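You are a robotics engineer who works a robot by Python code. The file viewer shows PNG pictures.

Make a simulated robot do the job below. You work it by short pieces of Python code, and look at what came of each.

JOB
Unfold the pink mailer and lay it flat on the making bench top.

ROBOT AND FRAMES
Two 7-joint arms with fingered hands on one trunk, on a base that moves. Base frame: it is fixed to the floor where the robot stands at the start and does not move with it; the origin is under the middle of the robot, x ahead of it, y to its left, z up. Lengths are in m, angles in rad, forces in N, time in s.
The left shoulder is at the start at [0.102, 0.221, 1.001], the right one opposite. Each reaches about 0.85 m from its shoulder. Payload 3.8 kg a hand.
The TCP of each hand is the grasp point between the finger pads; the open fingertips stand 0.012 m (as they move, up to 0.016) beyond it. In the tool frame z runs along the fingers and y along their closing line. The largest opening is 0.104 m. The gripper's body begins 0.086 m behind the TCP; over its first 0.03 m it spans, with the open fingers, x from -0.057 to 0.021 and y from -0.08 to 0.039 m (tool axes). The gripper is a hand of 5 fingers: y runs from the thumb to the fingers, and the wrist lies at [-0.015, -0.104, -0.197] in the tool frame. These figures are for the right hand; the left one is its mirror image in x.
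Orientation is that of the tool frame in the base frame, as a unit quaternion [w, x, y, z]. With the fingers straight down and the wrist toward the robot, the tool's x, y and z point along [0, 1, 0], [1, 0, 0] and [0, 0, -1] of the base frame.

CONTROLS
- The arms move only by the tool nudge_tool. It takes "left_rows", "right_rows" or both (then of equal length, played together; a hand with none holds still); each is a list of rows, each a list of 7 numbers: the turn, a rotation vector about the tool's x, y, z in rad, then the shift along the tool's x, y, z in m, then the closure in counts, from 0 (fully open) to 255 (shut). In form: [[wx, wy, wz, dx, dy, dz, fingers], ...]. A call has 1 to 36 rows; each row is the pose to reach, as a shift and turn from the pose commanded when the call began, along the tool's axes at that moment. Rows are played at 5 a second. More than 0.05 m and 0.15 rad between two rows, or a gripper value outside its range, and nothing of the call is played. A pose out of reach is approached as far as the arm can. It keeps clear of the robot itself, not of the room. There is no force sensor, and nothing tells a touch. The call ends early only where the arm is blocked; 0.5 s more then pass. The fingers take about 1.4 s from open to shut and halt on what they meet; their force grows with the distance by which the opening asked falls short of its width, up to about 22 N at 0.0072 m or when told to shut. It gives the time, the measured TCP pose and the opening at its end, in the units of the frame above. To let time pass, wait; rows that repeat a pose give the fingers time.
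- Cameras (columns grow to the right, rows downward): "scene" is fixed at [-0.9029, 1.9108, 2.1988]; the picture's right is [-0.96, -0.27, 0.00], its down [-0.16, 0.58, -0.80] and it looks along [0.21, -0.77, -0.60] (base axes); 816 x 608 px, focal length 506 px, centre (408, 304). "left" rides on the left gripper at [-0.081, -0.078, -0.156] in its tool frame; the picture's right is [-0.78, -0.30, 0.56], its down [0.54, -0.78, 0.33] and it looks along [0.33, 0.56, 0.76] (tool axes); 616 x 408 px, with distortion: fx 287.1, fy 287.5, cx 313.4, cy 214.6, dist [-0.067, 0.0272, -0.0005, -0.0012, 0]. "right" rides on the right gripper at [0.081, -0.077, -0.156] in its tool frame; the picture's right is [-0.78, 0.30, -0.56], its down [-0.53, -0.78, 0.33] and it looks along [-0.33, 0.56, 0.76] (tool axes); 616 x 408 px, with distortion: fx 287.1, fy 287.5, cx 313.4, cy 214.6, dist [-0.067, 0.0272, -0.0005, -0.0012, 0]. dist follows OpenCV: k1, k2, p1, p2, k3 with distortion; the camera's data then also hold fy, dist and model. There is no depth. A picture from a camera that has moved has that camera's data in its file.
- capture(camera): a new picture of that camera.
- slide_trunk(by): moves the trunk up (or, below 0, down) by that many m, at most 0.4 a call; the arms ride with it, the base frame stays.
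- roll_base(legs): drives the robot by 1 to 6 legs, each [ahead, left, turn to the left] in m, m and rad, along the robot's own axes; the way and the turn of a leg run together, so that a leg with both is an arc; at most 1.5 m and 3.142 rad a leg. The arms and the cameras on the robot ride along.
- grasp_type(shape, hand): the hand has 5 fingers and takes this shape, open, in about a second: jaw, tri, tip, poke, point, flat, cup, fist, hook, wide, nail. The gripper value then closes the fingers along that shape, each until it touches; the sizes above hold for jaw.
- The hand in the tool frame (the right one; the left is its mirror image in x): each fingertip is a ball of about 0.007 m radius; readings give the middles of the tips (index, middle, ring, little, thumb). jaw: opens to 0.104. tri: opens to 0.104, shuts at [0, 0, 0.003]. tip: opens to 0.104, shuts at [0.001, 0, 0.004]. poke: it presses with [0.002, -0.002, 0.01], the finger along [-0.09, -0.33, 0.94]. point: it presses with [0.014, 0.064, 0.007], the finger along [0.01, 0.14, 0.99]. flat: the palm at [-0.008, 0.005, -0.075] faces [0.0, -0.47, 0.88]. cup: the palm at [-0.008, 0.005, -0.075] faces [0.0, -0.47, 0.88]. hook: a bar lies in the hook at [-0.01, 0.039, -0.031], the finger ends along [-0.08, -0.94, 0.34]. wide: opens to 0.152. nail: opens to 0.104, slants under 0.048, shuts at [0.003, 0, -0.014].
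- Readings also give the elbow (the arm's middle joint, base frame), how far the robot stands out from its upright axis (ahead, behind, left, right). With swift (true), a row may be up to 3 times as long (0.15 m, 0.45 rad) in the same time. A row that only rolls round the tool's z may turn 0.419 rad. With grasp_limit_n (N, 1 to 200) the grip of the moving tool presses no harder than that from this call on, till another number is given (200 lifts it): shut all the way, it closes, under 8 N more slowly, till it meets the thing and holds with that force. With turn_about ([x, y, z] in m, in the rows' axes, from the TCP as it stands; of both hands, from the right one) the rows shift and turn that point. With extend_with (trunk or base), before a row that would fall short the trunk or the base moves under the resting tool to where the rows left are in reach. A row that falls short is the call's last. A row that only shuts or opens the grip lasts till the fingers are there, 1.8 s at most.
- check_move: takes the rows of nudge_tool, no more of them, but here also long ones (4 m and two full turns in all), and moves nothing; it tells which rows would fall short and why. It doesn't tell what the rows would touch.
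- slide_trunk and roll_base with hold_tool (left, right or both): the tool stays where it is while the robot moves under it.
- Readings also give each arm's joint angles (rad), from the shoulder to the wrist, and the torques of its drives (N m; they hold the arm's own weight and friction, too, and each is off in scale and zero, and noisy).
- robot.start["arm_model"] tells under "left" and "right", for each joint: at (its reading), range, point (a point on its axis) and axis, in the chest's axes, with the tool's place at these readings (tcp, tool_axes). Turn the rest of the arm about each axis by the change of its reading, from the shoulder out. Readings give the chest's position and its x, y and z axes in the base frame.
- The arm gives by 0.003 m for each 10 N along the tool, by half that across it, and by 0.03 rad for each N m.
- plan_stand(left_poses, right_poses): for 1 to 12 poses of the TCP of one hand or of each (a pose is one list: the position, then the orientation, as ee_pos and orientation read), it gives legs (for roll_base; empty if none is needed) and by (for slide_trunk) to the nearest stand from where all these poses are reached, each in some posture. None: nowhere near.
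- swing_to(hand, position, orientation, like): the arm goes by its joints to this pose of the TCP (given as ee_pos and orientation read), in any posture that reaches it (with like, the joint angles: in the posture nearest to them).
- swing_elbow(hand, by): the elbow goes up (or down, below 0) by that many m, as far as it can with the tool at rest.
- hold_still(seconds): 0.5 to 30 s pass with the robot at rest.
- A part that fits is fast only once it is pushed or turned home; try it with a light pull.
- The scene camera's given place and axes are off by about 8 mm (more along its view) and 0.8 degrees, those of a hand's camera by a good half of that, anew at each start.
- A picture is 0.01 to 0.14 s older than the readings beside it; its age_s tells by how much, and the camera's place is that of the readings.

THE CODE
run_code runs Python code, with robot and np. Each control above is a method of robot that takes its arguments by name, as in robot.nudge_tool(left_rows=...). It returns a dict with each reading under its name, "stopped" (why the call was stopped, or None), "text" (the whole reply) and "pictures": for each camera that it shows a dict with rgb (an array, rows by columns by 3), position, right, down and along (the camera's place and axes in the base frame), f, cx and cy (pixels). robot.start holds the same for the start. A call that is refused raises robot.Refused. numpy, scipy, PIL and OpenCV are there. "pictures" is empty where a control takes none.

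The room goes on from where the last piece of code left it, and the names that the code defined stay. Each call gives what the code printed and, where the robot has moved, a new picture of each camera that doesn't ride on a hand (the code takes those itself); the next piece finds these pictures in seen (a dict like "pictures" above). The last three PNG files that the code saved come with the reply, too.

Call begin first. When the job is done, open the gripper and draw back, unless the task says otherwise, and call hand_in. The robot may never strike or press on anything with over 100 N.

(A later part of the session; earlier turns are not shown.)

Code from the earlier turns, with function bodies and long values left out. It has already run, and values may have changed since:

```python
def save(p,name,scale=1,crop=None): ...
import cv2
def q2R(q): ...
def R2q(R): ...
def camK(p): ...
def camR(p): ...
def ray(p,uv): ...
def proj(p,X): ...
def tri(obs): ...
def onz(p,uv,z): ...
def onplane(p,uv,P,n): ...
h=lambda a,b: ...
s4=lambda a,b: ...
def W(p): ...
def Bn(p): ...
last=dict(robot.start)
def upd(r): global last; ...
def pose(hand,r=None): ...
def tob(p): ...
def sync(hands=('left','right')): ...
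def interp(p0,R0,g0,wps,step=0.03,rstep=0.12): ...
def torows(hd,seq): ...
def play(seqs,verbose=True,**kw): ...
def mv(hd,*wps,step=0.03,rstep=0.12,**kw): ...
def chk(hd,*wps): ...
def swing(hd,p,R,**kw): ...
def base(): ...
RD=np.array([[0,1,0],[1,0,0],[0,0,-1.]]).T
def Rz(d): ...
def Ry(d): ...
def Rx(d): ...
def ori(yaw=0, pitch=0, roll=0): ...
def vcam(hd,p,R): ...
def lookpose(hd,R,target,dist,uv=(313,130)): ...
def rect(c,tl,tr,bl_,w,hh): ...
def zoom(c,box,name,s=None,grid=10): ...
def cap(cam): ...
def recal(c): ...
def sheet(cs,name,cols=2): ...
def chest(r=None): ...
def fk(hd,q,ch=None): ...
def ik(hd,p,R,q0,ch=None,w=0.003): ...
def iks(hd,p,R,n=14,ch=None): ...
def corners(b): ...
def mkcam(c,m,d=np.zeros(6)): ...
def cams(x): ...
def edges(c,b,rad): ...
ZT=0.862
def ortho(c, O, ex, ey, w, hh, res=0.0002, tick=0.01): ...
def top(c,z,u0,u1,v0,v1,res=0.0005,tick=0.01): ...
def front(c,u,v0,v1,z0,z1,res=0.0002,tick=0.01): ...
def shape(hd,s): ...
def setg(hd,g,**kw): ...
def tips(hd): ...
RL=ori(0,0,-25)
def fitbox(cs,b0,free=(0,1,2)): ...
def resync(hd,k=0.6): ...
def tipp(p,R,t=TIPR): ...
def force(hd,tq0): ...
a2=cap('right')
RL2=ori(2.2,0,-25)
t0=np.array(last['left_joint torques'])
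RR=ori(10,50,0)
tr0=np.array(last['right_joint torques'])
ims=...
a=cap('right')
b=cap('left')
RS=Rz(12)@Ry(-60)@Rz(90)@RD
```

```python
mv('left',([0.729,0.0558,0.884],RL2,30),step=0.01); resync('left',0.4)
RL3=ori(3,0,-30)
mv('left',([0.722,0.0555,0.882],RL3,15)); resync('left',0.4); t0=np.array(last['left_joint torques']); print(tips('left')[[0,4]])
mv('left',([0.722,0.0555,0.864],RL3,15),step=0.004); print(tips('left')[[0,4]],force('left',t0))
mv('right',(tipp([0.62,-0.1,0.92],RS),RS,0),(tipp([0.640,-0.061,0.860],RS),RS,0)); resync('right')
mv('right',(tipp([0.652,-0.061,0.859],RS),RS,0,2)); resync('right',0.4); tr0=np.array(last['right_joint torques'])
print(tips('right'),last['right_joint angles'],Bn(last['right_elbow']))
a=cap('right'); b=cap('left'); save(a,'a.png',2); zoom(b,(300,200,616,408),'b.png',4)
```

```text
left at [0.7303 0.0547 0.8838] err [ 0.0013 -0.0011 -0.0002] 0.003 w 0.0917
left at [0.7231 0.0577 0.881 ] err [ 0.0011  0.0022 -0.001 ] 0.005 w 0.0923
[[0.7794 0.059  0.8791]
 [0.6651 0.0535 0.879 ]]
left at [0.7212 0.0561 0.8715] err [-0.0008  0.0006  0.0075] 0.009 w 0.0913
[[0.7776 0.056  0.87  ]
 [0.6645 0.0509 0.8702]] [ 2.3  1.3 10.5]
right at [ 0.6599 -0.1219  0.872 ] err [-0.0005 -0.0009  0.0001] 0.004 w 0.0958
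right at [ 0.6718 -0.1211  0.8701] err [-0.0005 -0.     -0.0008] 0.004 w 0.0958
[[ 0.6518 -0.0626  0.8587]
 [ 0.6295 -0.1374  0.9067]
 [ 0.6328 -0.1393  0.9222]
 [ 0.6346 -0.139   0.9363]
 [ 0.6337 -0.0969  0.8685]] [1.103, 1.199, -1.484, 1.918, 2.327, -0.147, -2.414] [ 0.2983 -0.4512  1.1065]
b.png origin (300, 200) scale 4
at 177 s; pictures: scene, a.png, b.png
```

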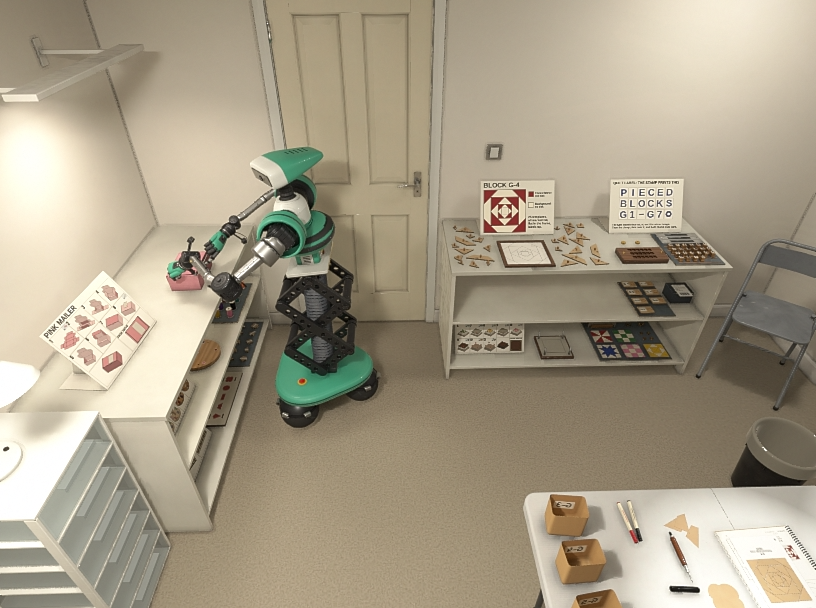

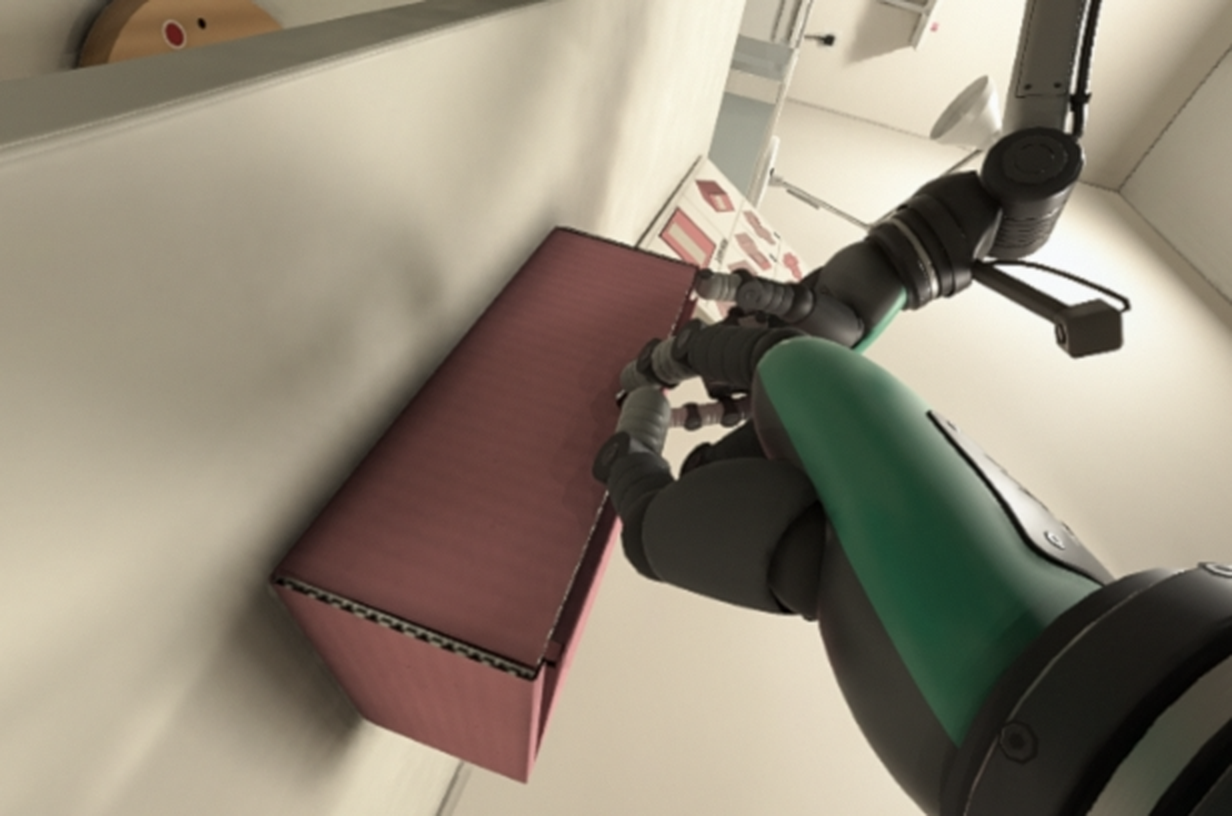

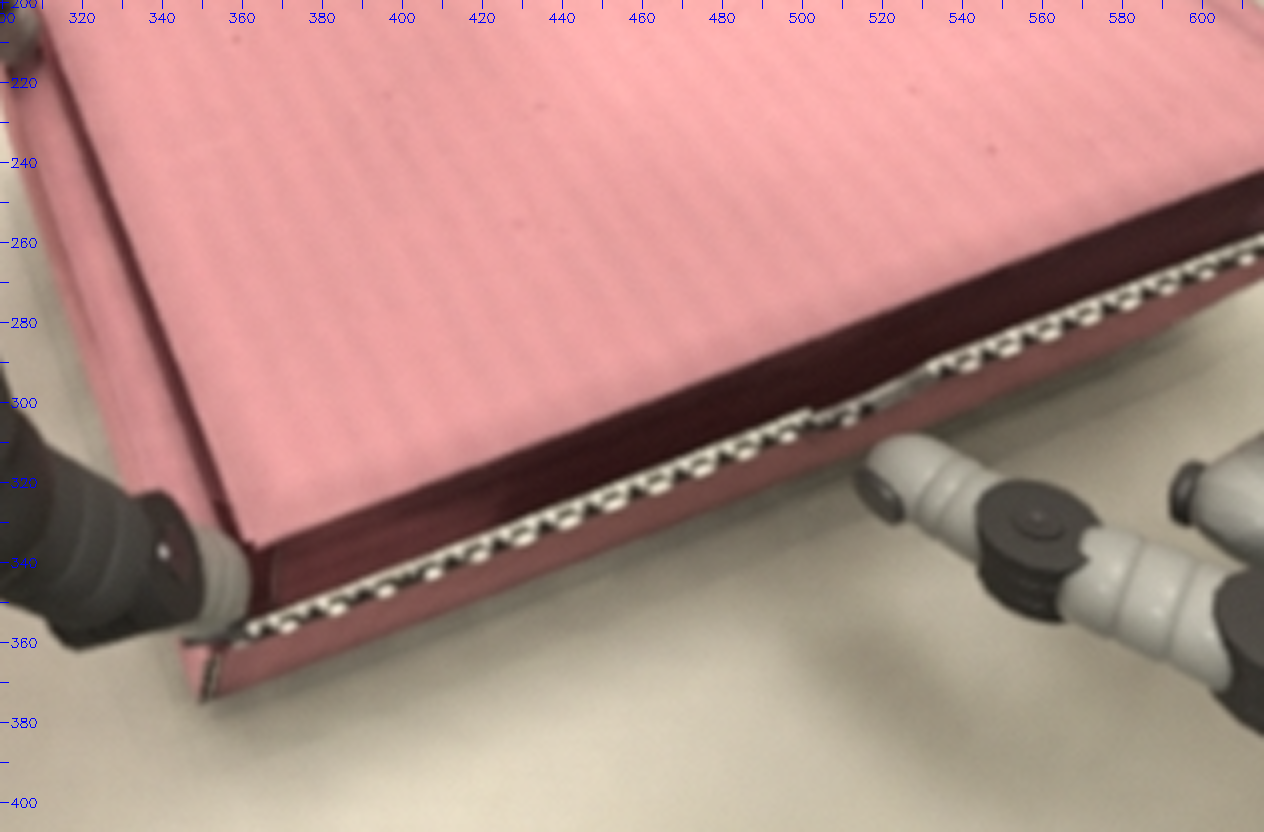

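```python
mv('left',([0.722,0.0555,0.8625],RL3,15),step=0.004)
ims=[]
for u,z in ((0.664,0.858),(0.669,0.858),(0.671,0.863),(0.673,0.869)):
    mv('right',(tipp([u,-0.0605,z],RS),RS,0,3),verbose=False)
    print(u,z,tips('right')[0],last['right_fingertips'][0],force('right',tr0),force('left',t0))
    ims+= [cap('left'),cap('right')]
sheet(ims,'b.png')
```

```text
left at [0.7235 0.0566 0.8733] err [0.0015 0.0011 0.0108] 0.018 w 0.0878
0.664 0.858 [ 0.6604 -0.0611  0.8587] [0.015, 0.0622, -0.0004] [-0.8 -0.4 -0.5] [ 1.7  1.8 15.7]
0.669 0.858 [ 0.6639 -0.0613  0.8587] [0.0156, 0.0639, -0.0002] [-7.1 -3.6  1.1] [ 2.8  2.1 15.2]
0.671 0.863 [ 0.6696 -0.061   0.8656] [0.0136, 0.0628, -0.0009] [ 0.3  0.5 -2.5] [ 3.1  0.2 14.7]
0.673 0.869 [ 0.6724 -0.0608  0.8714] [0.0135, 0.0623, 0.0] [-2.2 -1.1  0.8] [ 3.   2.6 15.1]
at 187 s; pictures: scene, b.png
```

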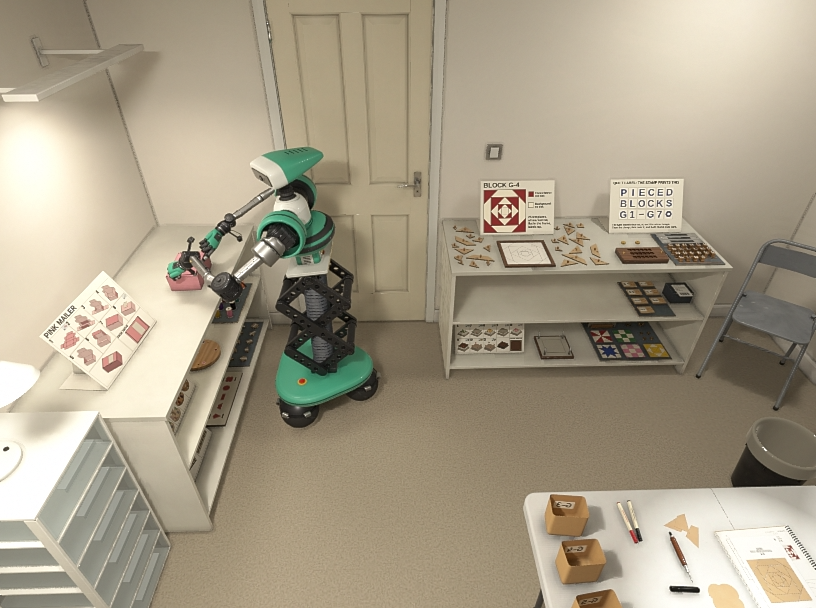

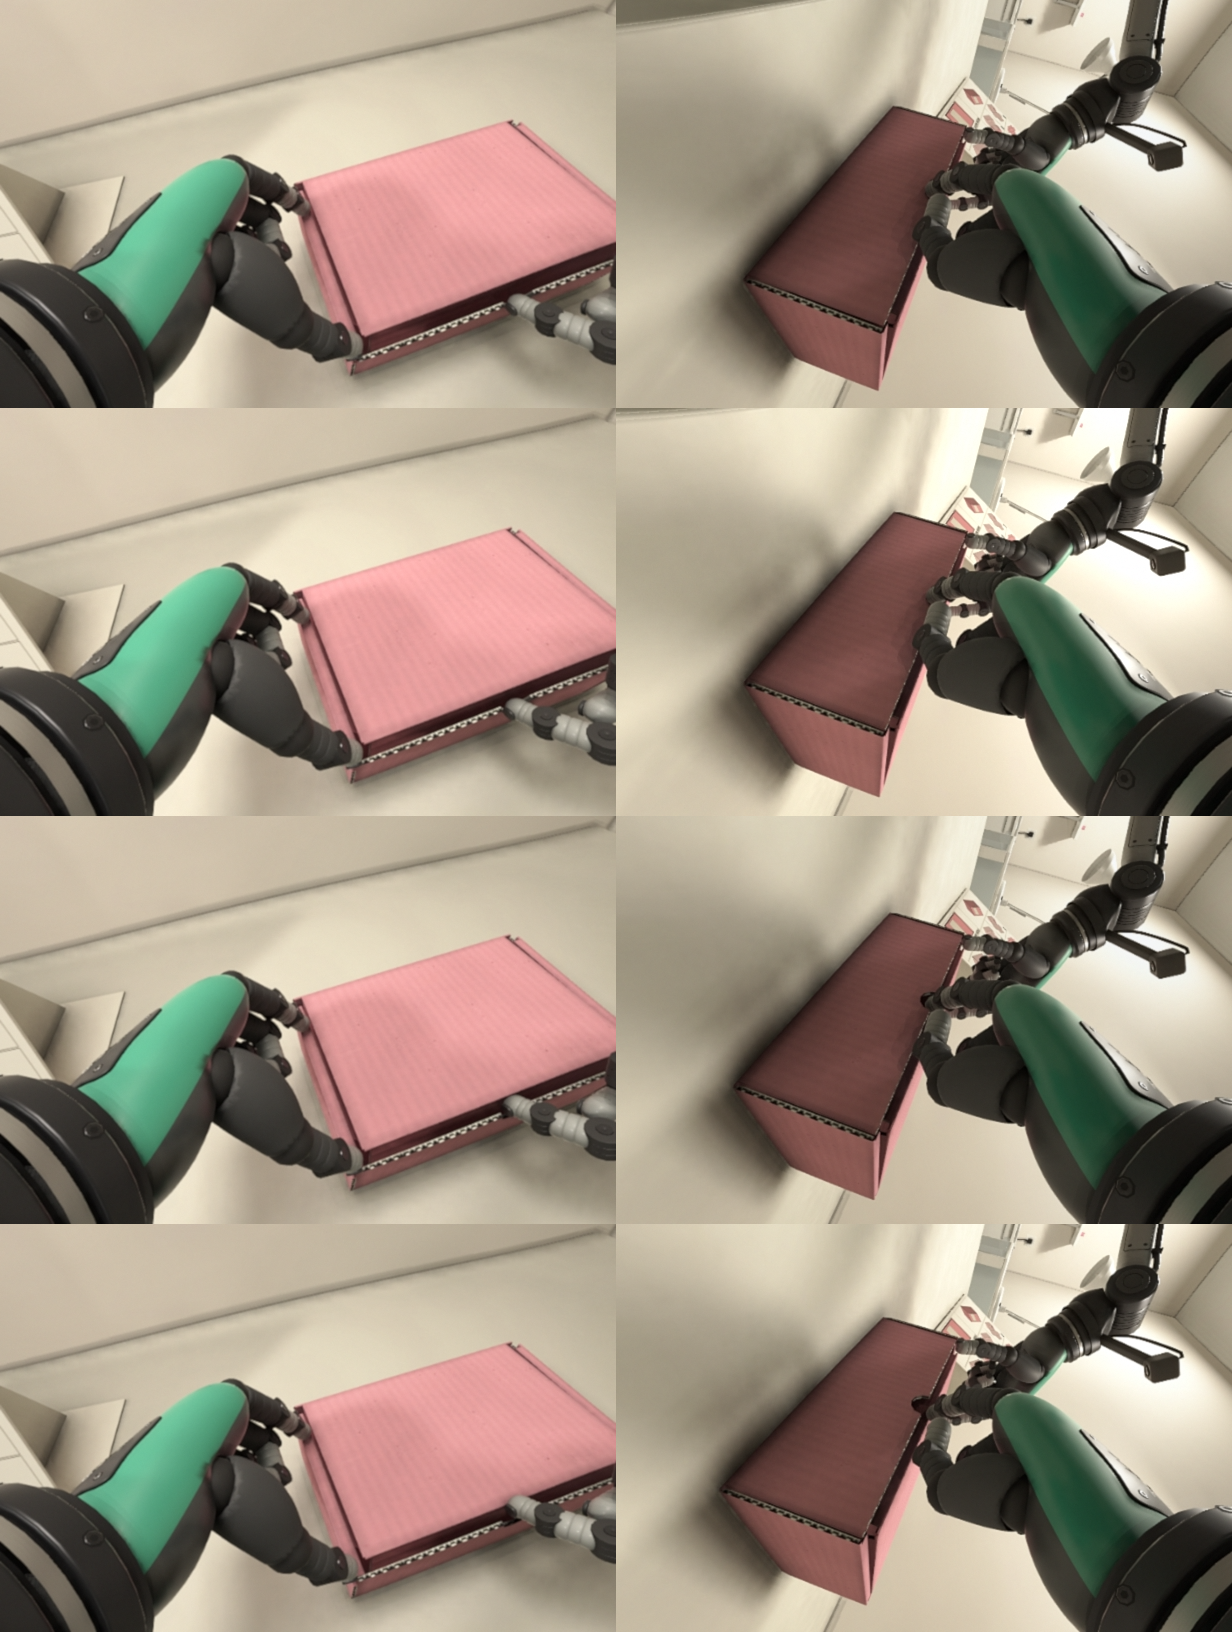

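```python
def crop(c,box,s):
    x0,y0,x1,y1=box; return cv2.resize(c['rgb'][y0:y1,x0:x1],None,fx=s,fy=s,interpolation=cv2.INTER_CUBIC)
sheet([crop(c,(340,225,616,385),2.5) for c in ims[0::2]],'a.png')
sheet([crop(c,(230,110,390,330),3.5) for c in ims[1::2]],'b.png',4)
```

```text
at 187 s; pictures: a.png
```

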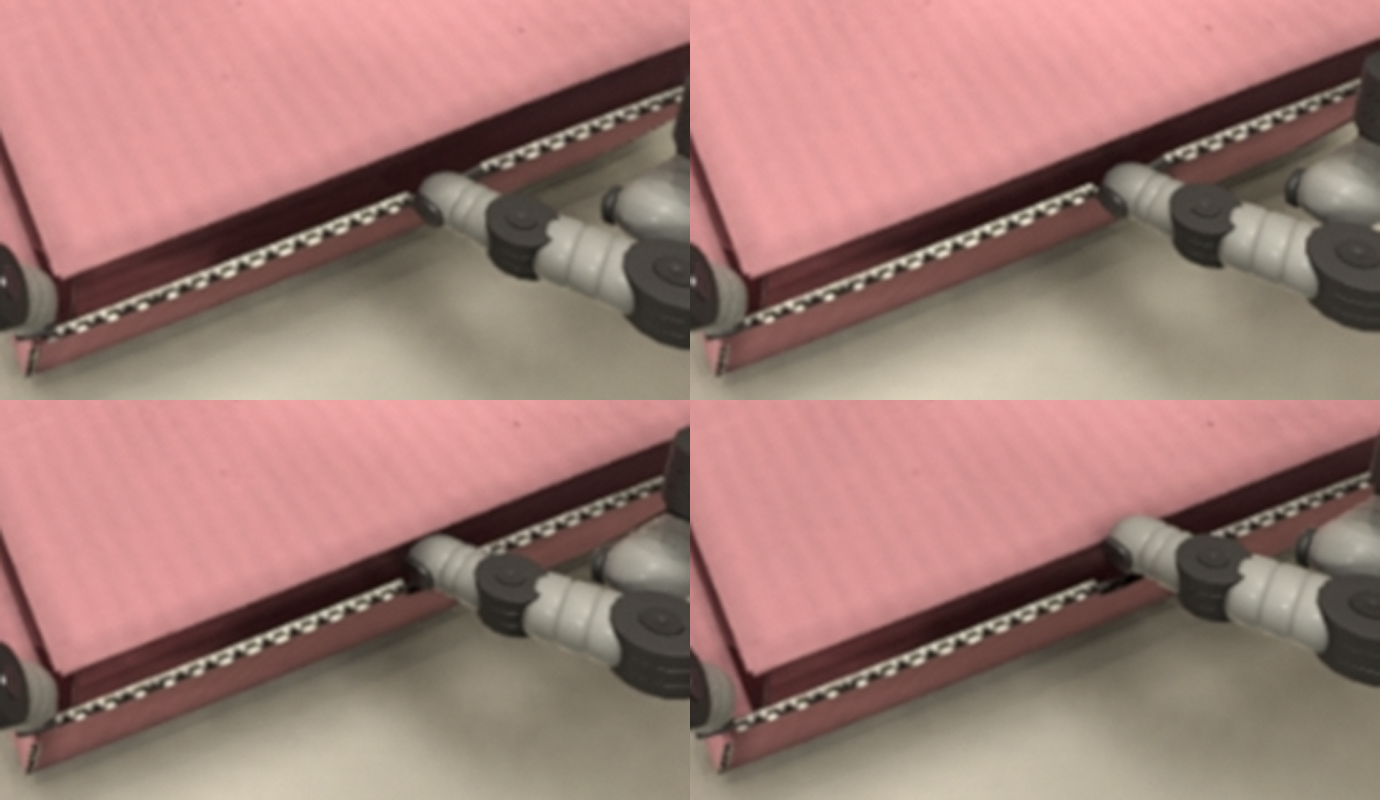

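```python
mv('right',(tipp([0.655,-0.0605,0.885],RS),RS,0),(tipp([0.63,-0.08,0.92],RS),RS,0))
RV=ori(25,10,0)
r=chk('right',(tipp([0.66,-0.12,0.92],RV),RV))
mv('right',(tipp([0.68,-0.13,0.92],RV),RV,0)); resync('right')
a=cap('right'); b=cap('left'); print(last['right_joint angles'])
sheet([top(b,ZT,0.64,0.83,-0.19,0.08,0.00025),top(a,ZT,0.64,0.83,-0.19,0.08,0.00025)],'c.png',1)
save(a,'a.png',2); print(a['position'],b['position'])
```

```text
right at [ 0.649  -0.1403  0.933 ] err [-0.0014 -0.0002  0.0011] 0.005 w 0.0959
every row is in reach
right fingertips at the last pose, as now bent (base frame): [[0.664, 0.085, 0.92], [0.623, 0.015, 0.964], [0.63, 0.001, 0.969], [0.638, -0.008, 0.974], [0.635, 0.064, 0.941]]
right at [ 0.6303 -0.1698  0.9097] err [ 0.0005 -0.0009  0.0011] 0.003 w 0.0959
[1.269, 1.321, -1.412, 2.166, 0.871, -0.712, 0.668]
[ 0.5013 -0.1391  1.0521] [0.639  0.0624 1.0462]
at 195 s; pictures: scene, c.png, a.png
```

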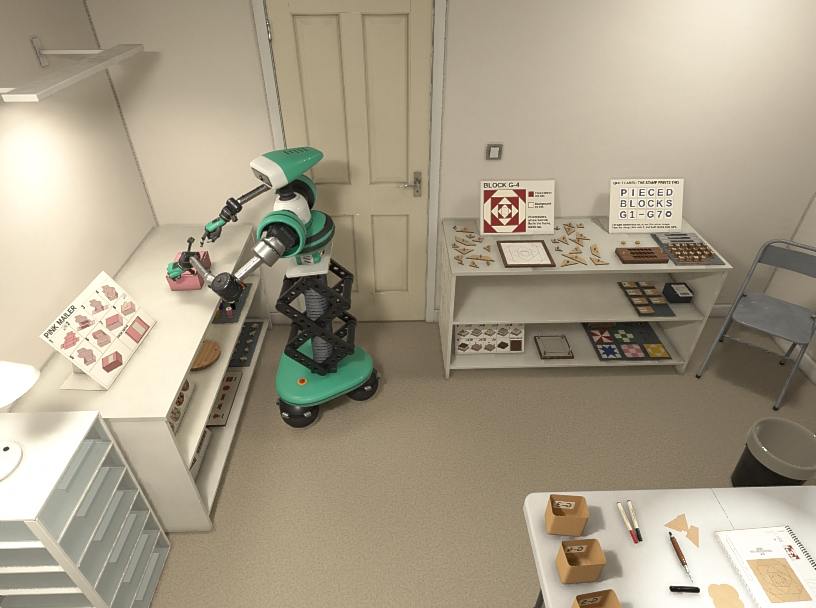

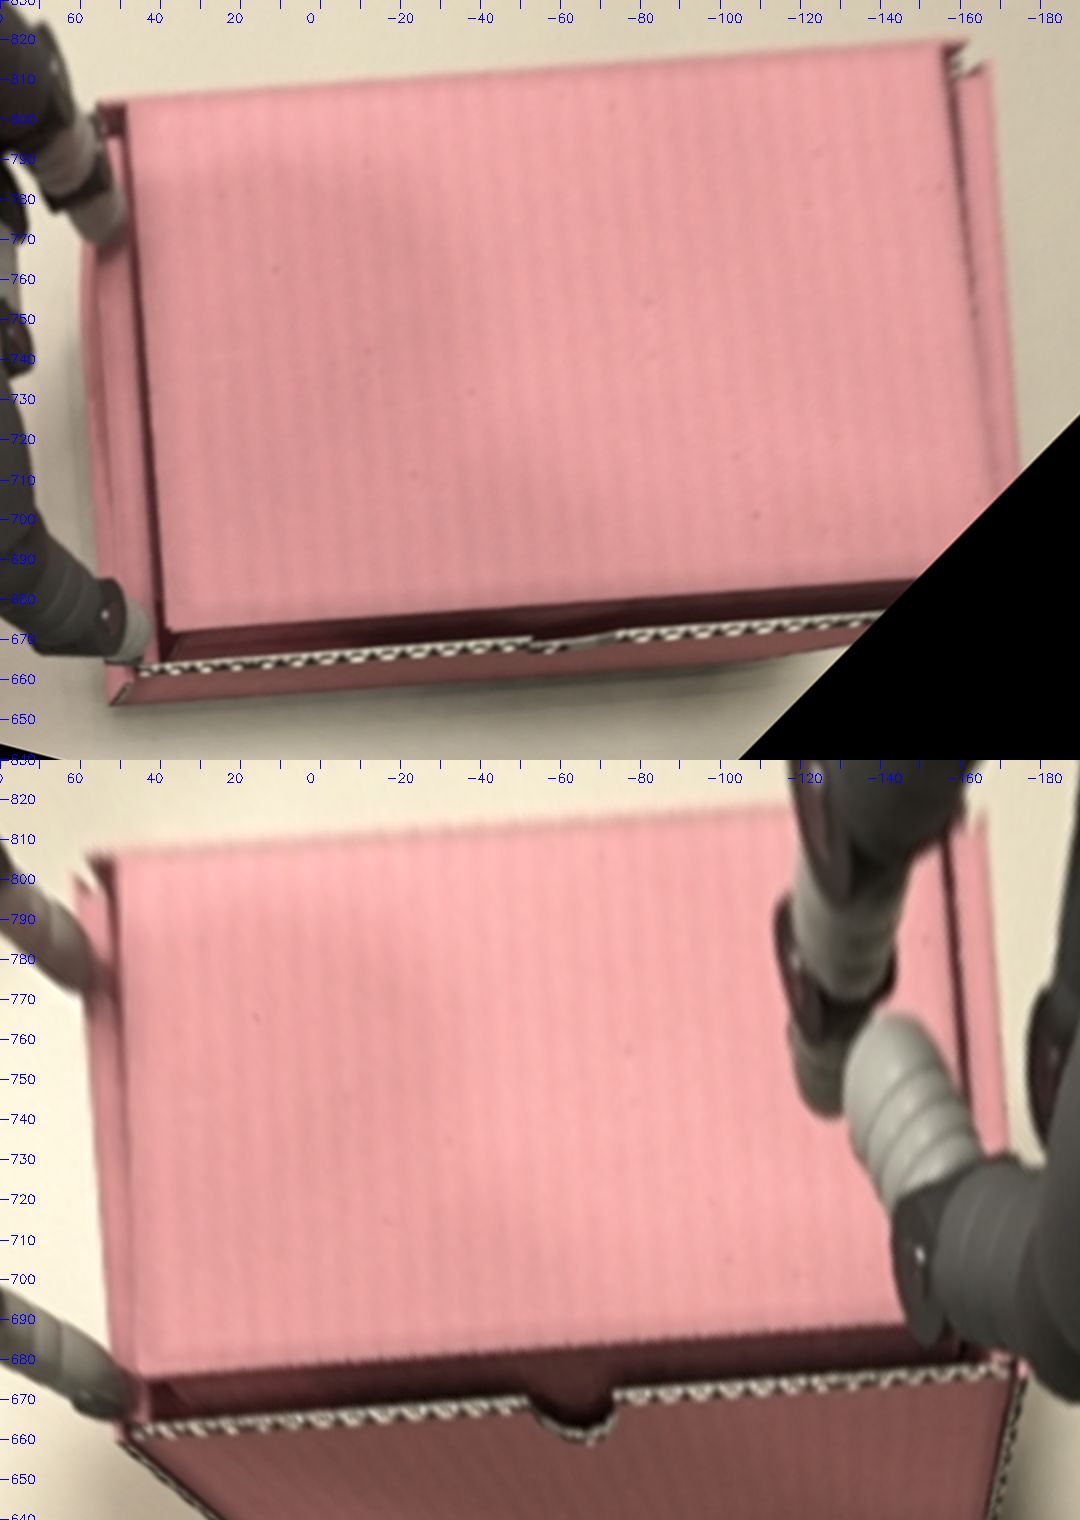

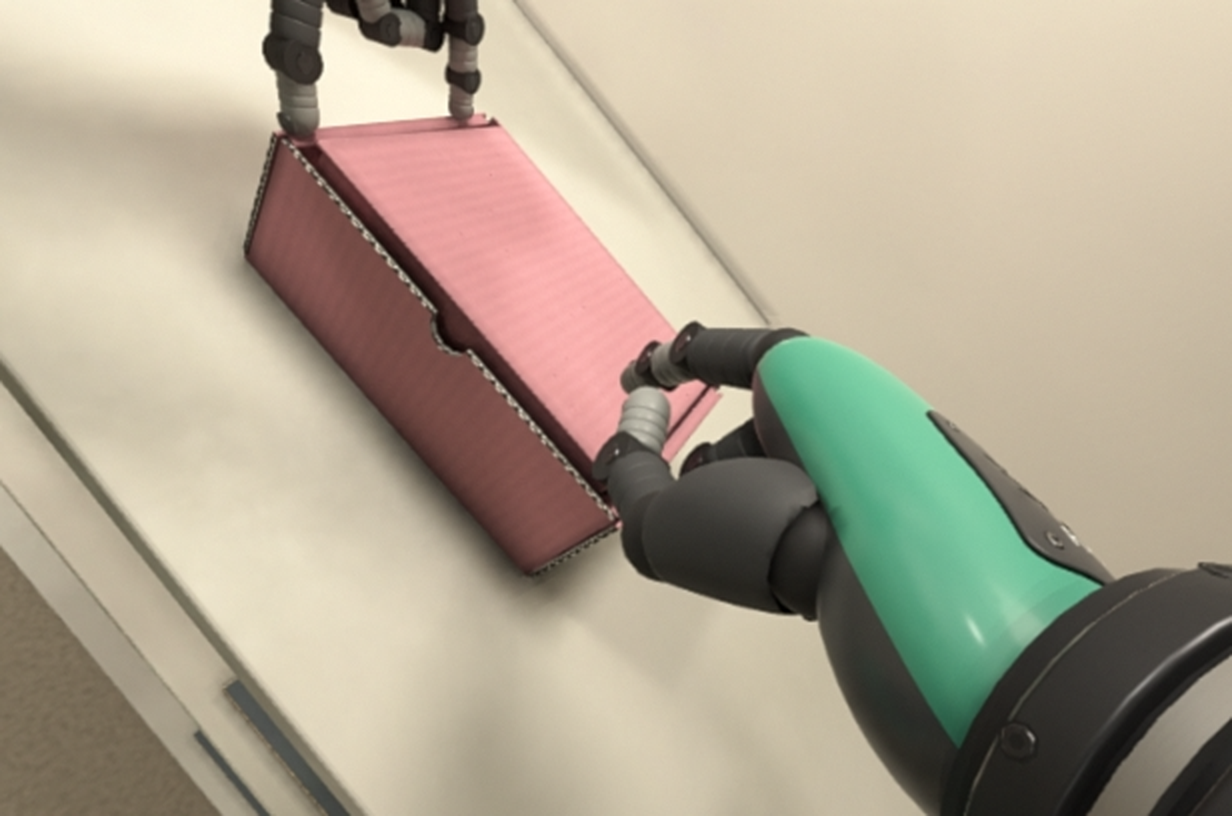

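```python
RV=ori(10,5,0)
mv('right',(tipp([0.675,-0.10,0.88],RV),RV,0)); resync('right',0.5)
mv('right',(tipp([0.675,-0.10,0.873],RV),RV,0,2)); resync('right',0.3); tr0=np.array(last['right_joint torques'])
ims=[]
for u,z in ((0.675,0.866),(0.672,0.8635),(0.667,0.862),(0.662,0.860)):
    mv('right',(tipp([u,-0.10,z],RV),RV,0,3),verbose=False)
    print(u,z,tips('right')[0],last['right_fingertips'][0],force('right',tr0),force('left',t0))
    ims+= [cap('left'),cap('right')]
sheet([crop(c,(340,205,616,385),2.5) for c in ims[0::2]],'a.png'); save(ims[-1],'b.png',2)
```

```text
right at [ 0.6151 -0.1237  0.8744] err [-0.0006  0.001   0.0004] 0.006 w 0.0959
right at [ 0.6161 -0.1243  0.8668] err [ 0.0005  0.0004 -0.0002] 0.005 w 0.0959
0.675 0.866 [ 0.6754 -0.1001  0.8672] [0.0138, 0.0637, -0.0013] [-0.3 -0.5  3.3] [ 2.   3.8 15.5]
0.672 0.8635 [ 0.6733 -0.0985  0.8675] [0.0143, 0.0654, -0.0008] [1.3 0.2 6.1] [ 4.4  2.6 14.5]
0.667 0.862 [ 0.6675 -0.1012  0.8663] [0.0139, 0.0629, -0.0003] [4.2 0.7 7.2] [ 2.7  3.6 15.3]
0.662 0.86 [ 0.664  -0.1004  0.8649] [0.0135, 0.0635, 0.0008] [ 2.8 -1.6 11.4] [ 5.   2.4 13.8]
at 207 s; pictures: scene, a.png, b.png
```

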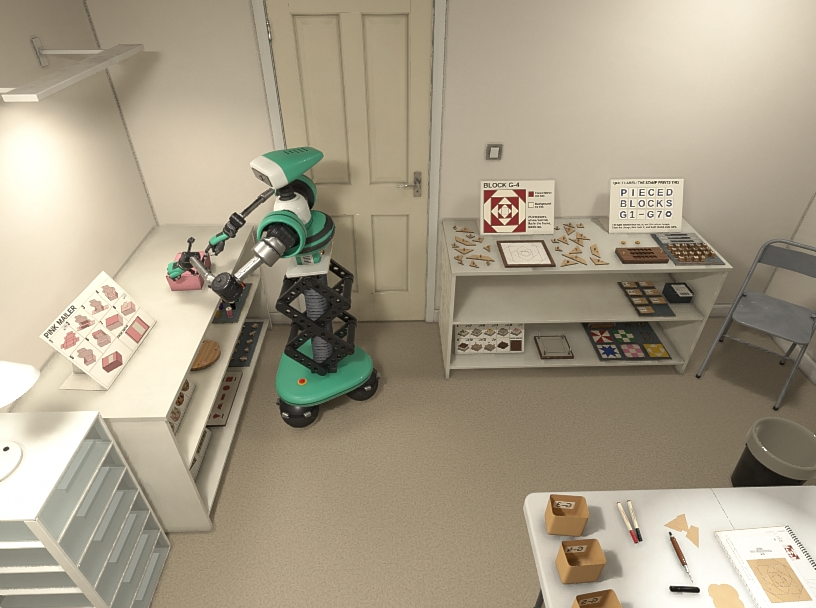

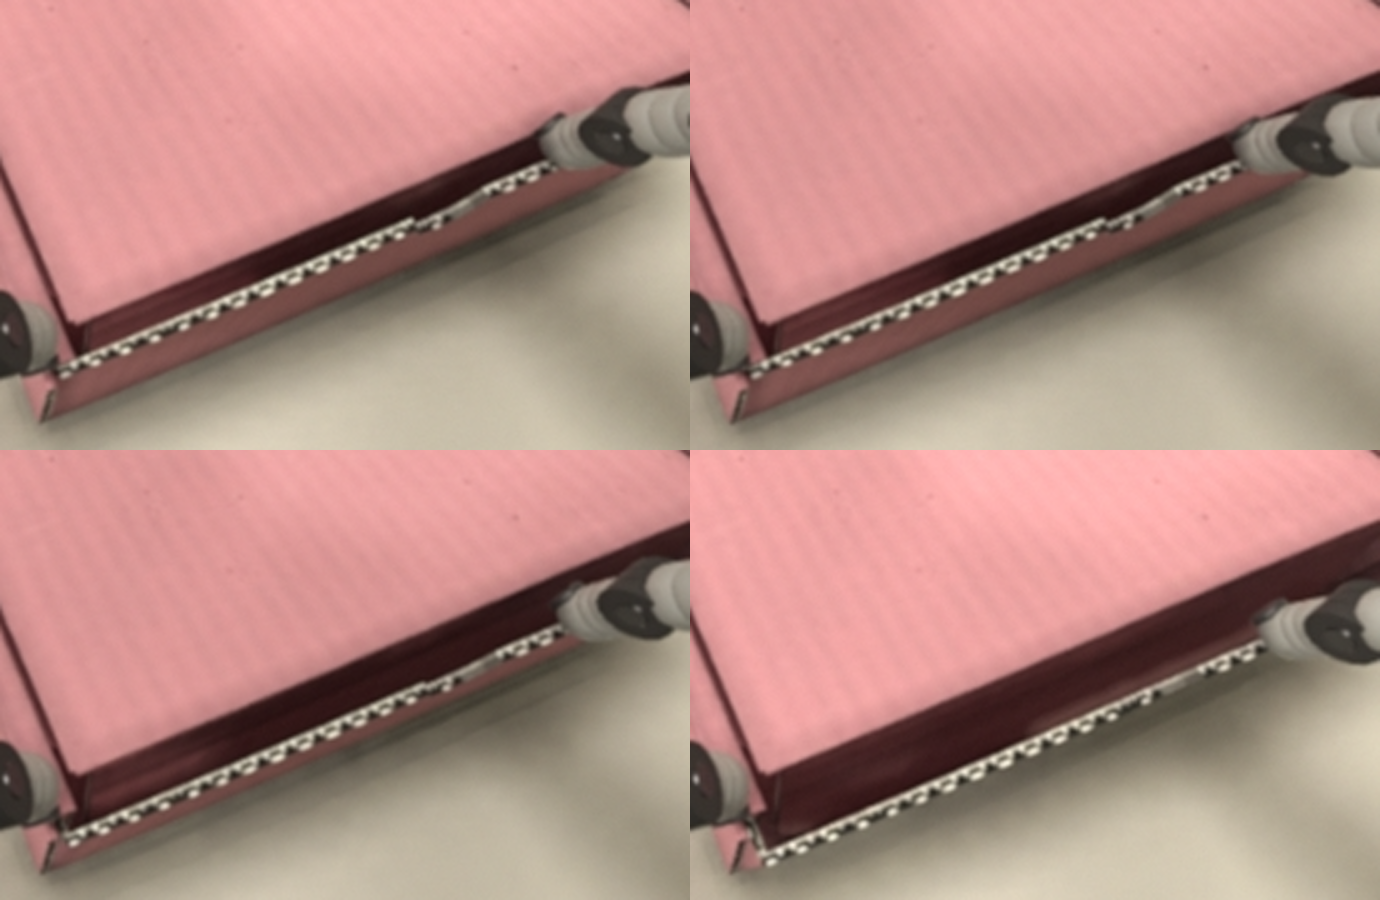

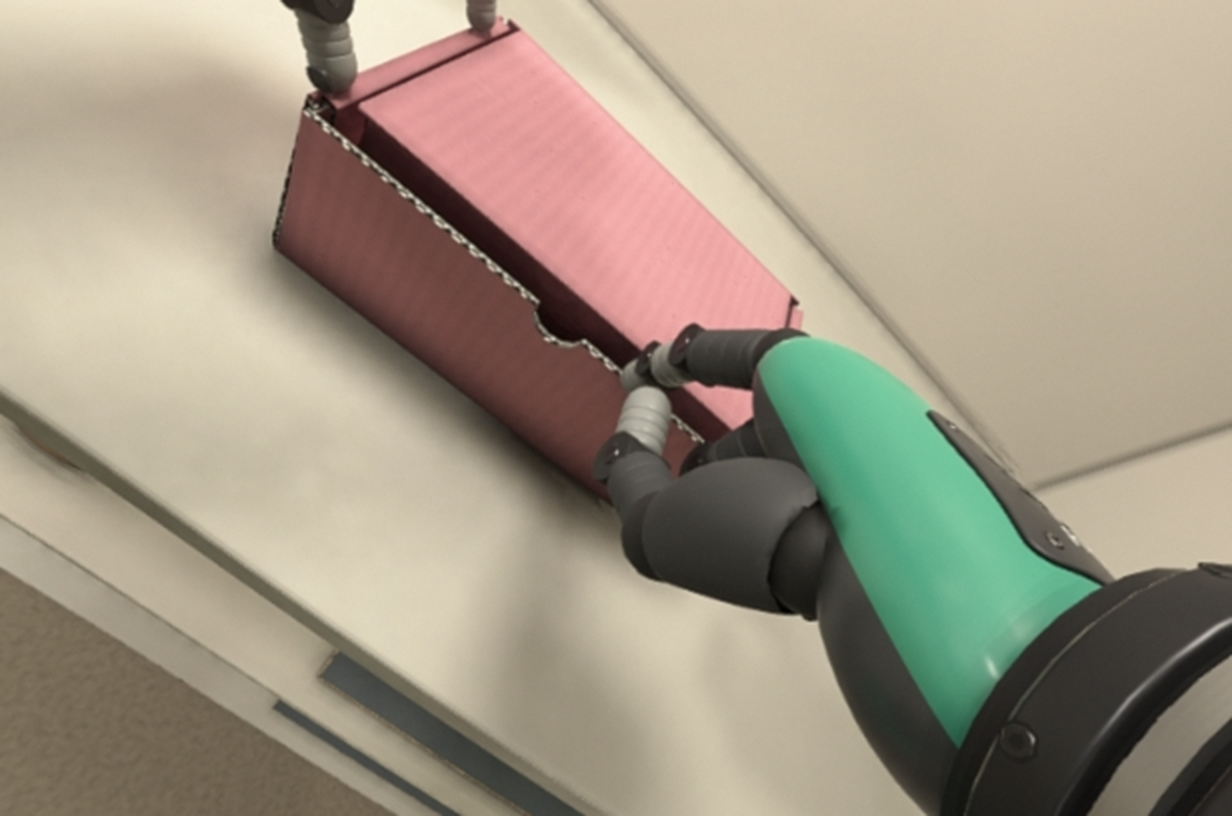

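```python
ims=[]
for u,z in ((0.663,0.870),(0.671,0.868),(0.670,0.855),(0.666,0.853),(0.662,0.853)):
    mv('right',(tipp([u,-0.10,z],RV),RV,0,3),verbose=False)
    print(u,z,tips('right')[0],last['right_fingertips'][0],force('right',tr0),force('left',t0))
    ims+= [cap('left'),cap('right')]
sheet([crop(c,(340,205,616,385),2.5) for c in ims[2::2]],'a.png'); save(ims[-1],'b.png',2)
```

```text
0.663 0.87 [ 0.6565 -0.0996  0.8679] [0.0146, 0.0564, 0.0019] [-1.  -1.   3.1] [ 2.3  3.6 15.1]
0.671 0.868 [ 0.6709 -0.1003  0.8668] [0.0143, 0.0623, 0.0002] [-1.5 -1.1  0.6] [ 3.5  2.7 14.8]
0.67 0.855 [ 0.6714 -0.0983  0.8567] [0.014, 0.0642, -0.0005] [3.2 1.2 2.3] [ 2.9  3.1 14.9]
0.666 0.853 [ 0.6633 -0.0999  0.8534] [0.013, 0.0596, 0.0] [ 3.8 -0.4  3.1] [-0.5  4.6 13.9]
0.662 0.853 [ 0.6614 -0.1     0.8513] [0.014, 0.0632, 0.0002] [ 4.3 -0.7  0.8] [-0.6  4.9 12.8]
at 218 s; pictures: scene, a.png, b.png
```

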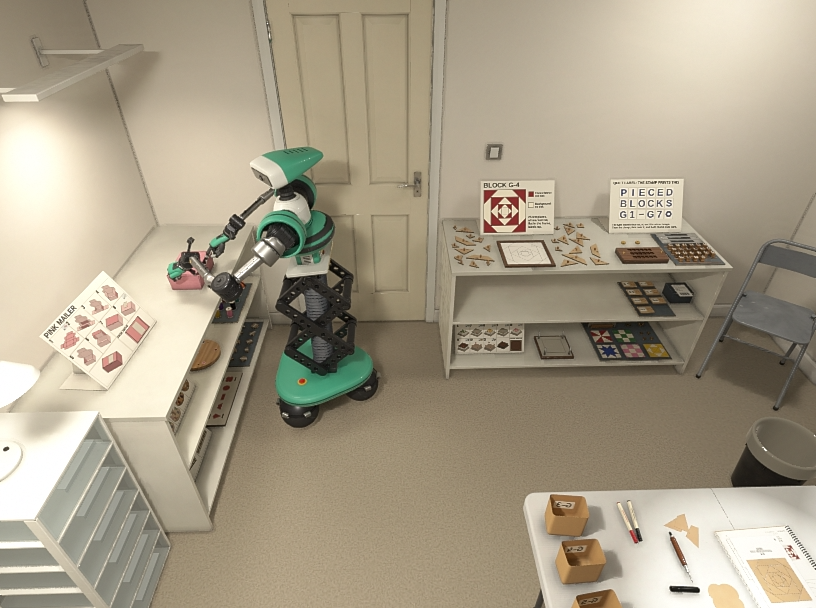

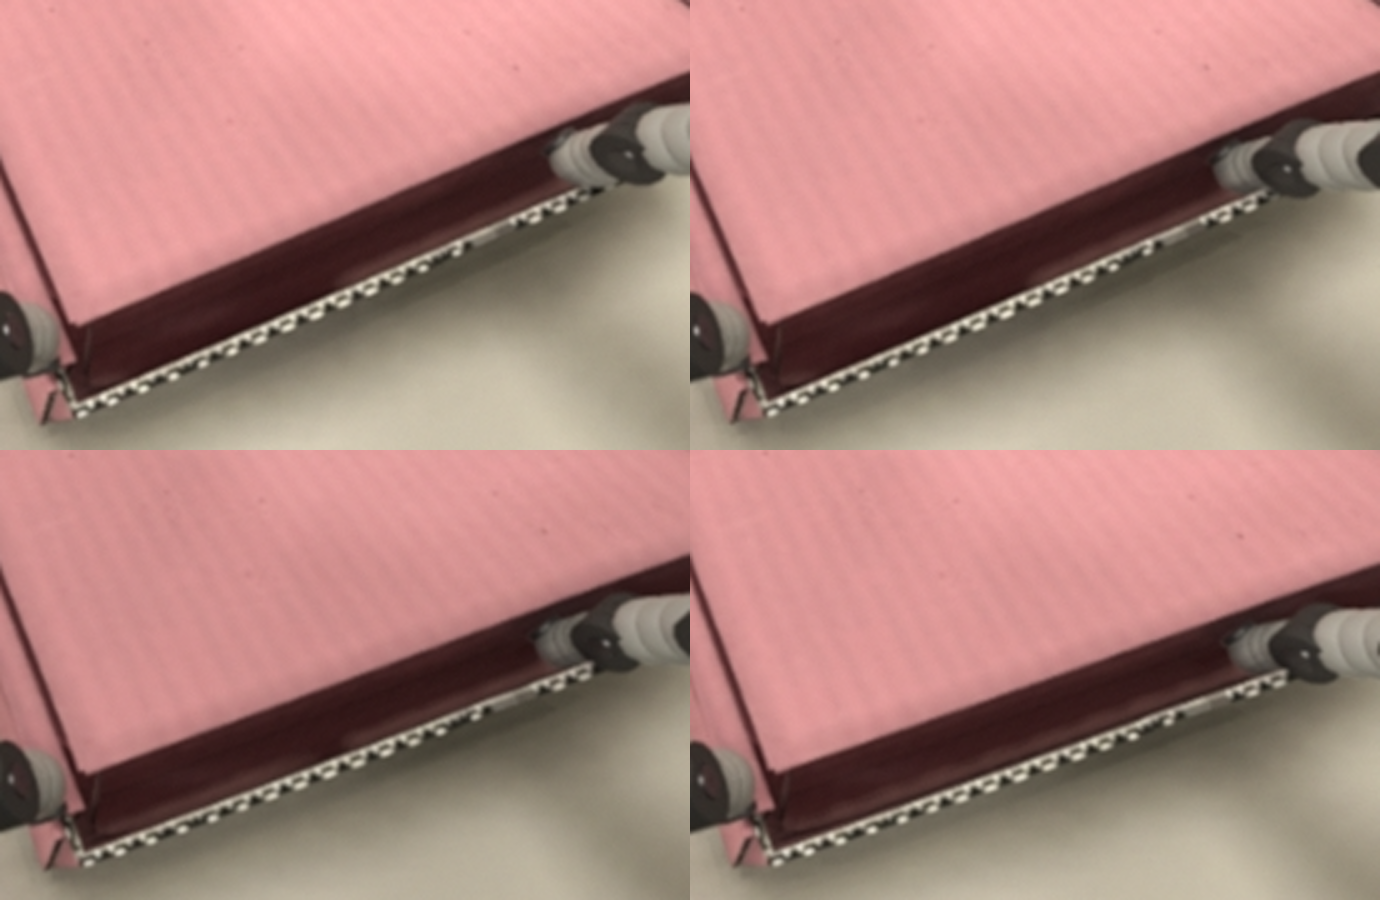

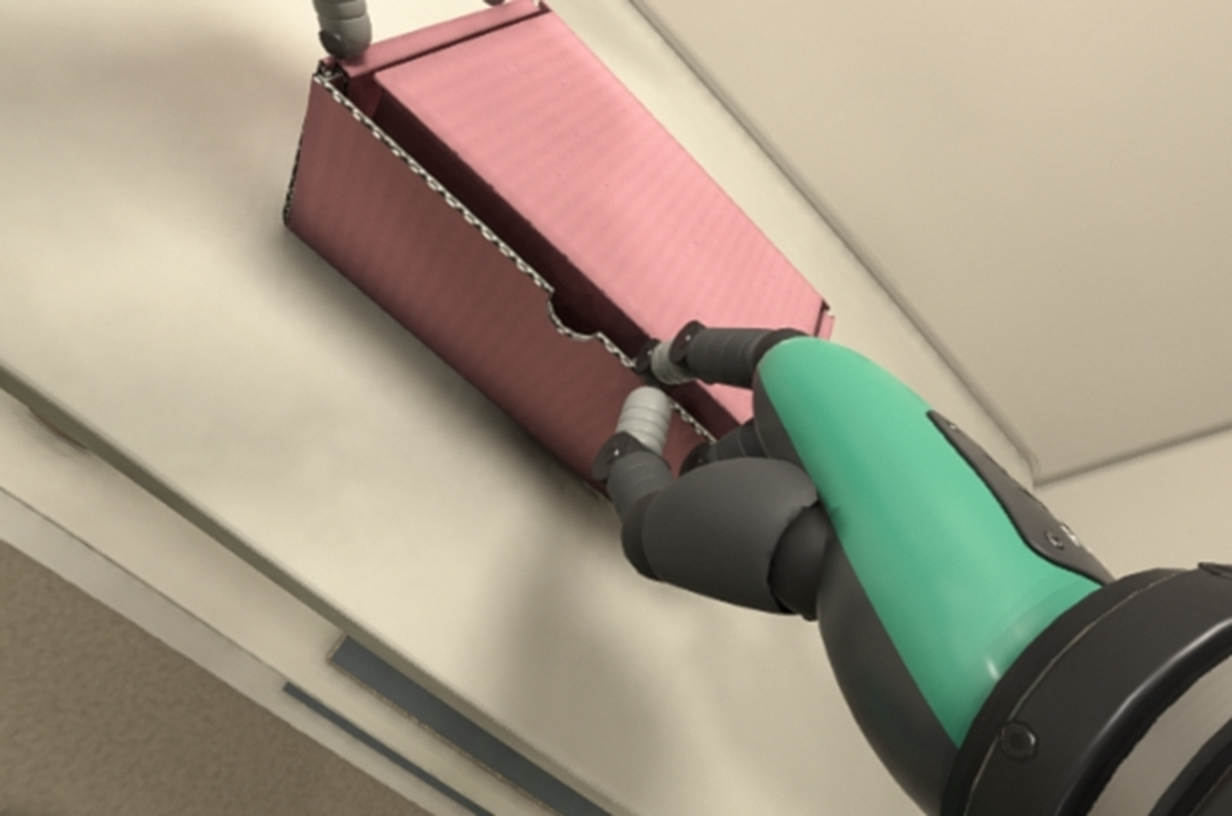

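```python
mv('right',(tipp([0.6635,-0.10,0.856],RV),RV,0,2),(tipp([0.664,-0.10,0.89],RV),RV,0,4))
RR=ori(5,45,0)
mv('right',(tipp([0.64,-0.10,0.93],ori(15,15,0)),ori(15,15,0),0)); resync('right')
a=cap('right'); b=cap('left')
sheet([top(b,ZT,0.64,0.83,-0.19,0.08,0.00025),top(a,ZT,0.64,0.83,-0.19,0.08,0.00025)],'c.png',1)
save(a,'a.png',2); print(a['position'],b['position'])
```

```text
right at [ 0.6047 -0.126   0.8826] err [ 0.     -0.0014 -0.0014] 0.004 w 0.0958
right at [ 0.5828 -0.1304  0.9115] err [-0.0021 -0.0012 -0.0017] 0.006 w 0.0958
[ 0.4538 -0.0838  1.0454] [0.6441 0.0619 1.0457]
at 224 s; pictures: scene, c.png, a.png
```

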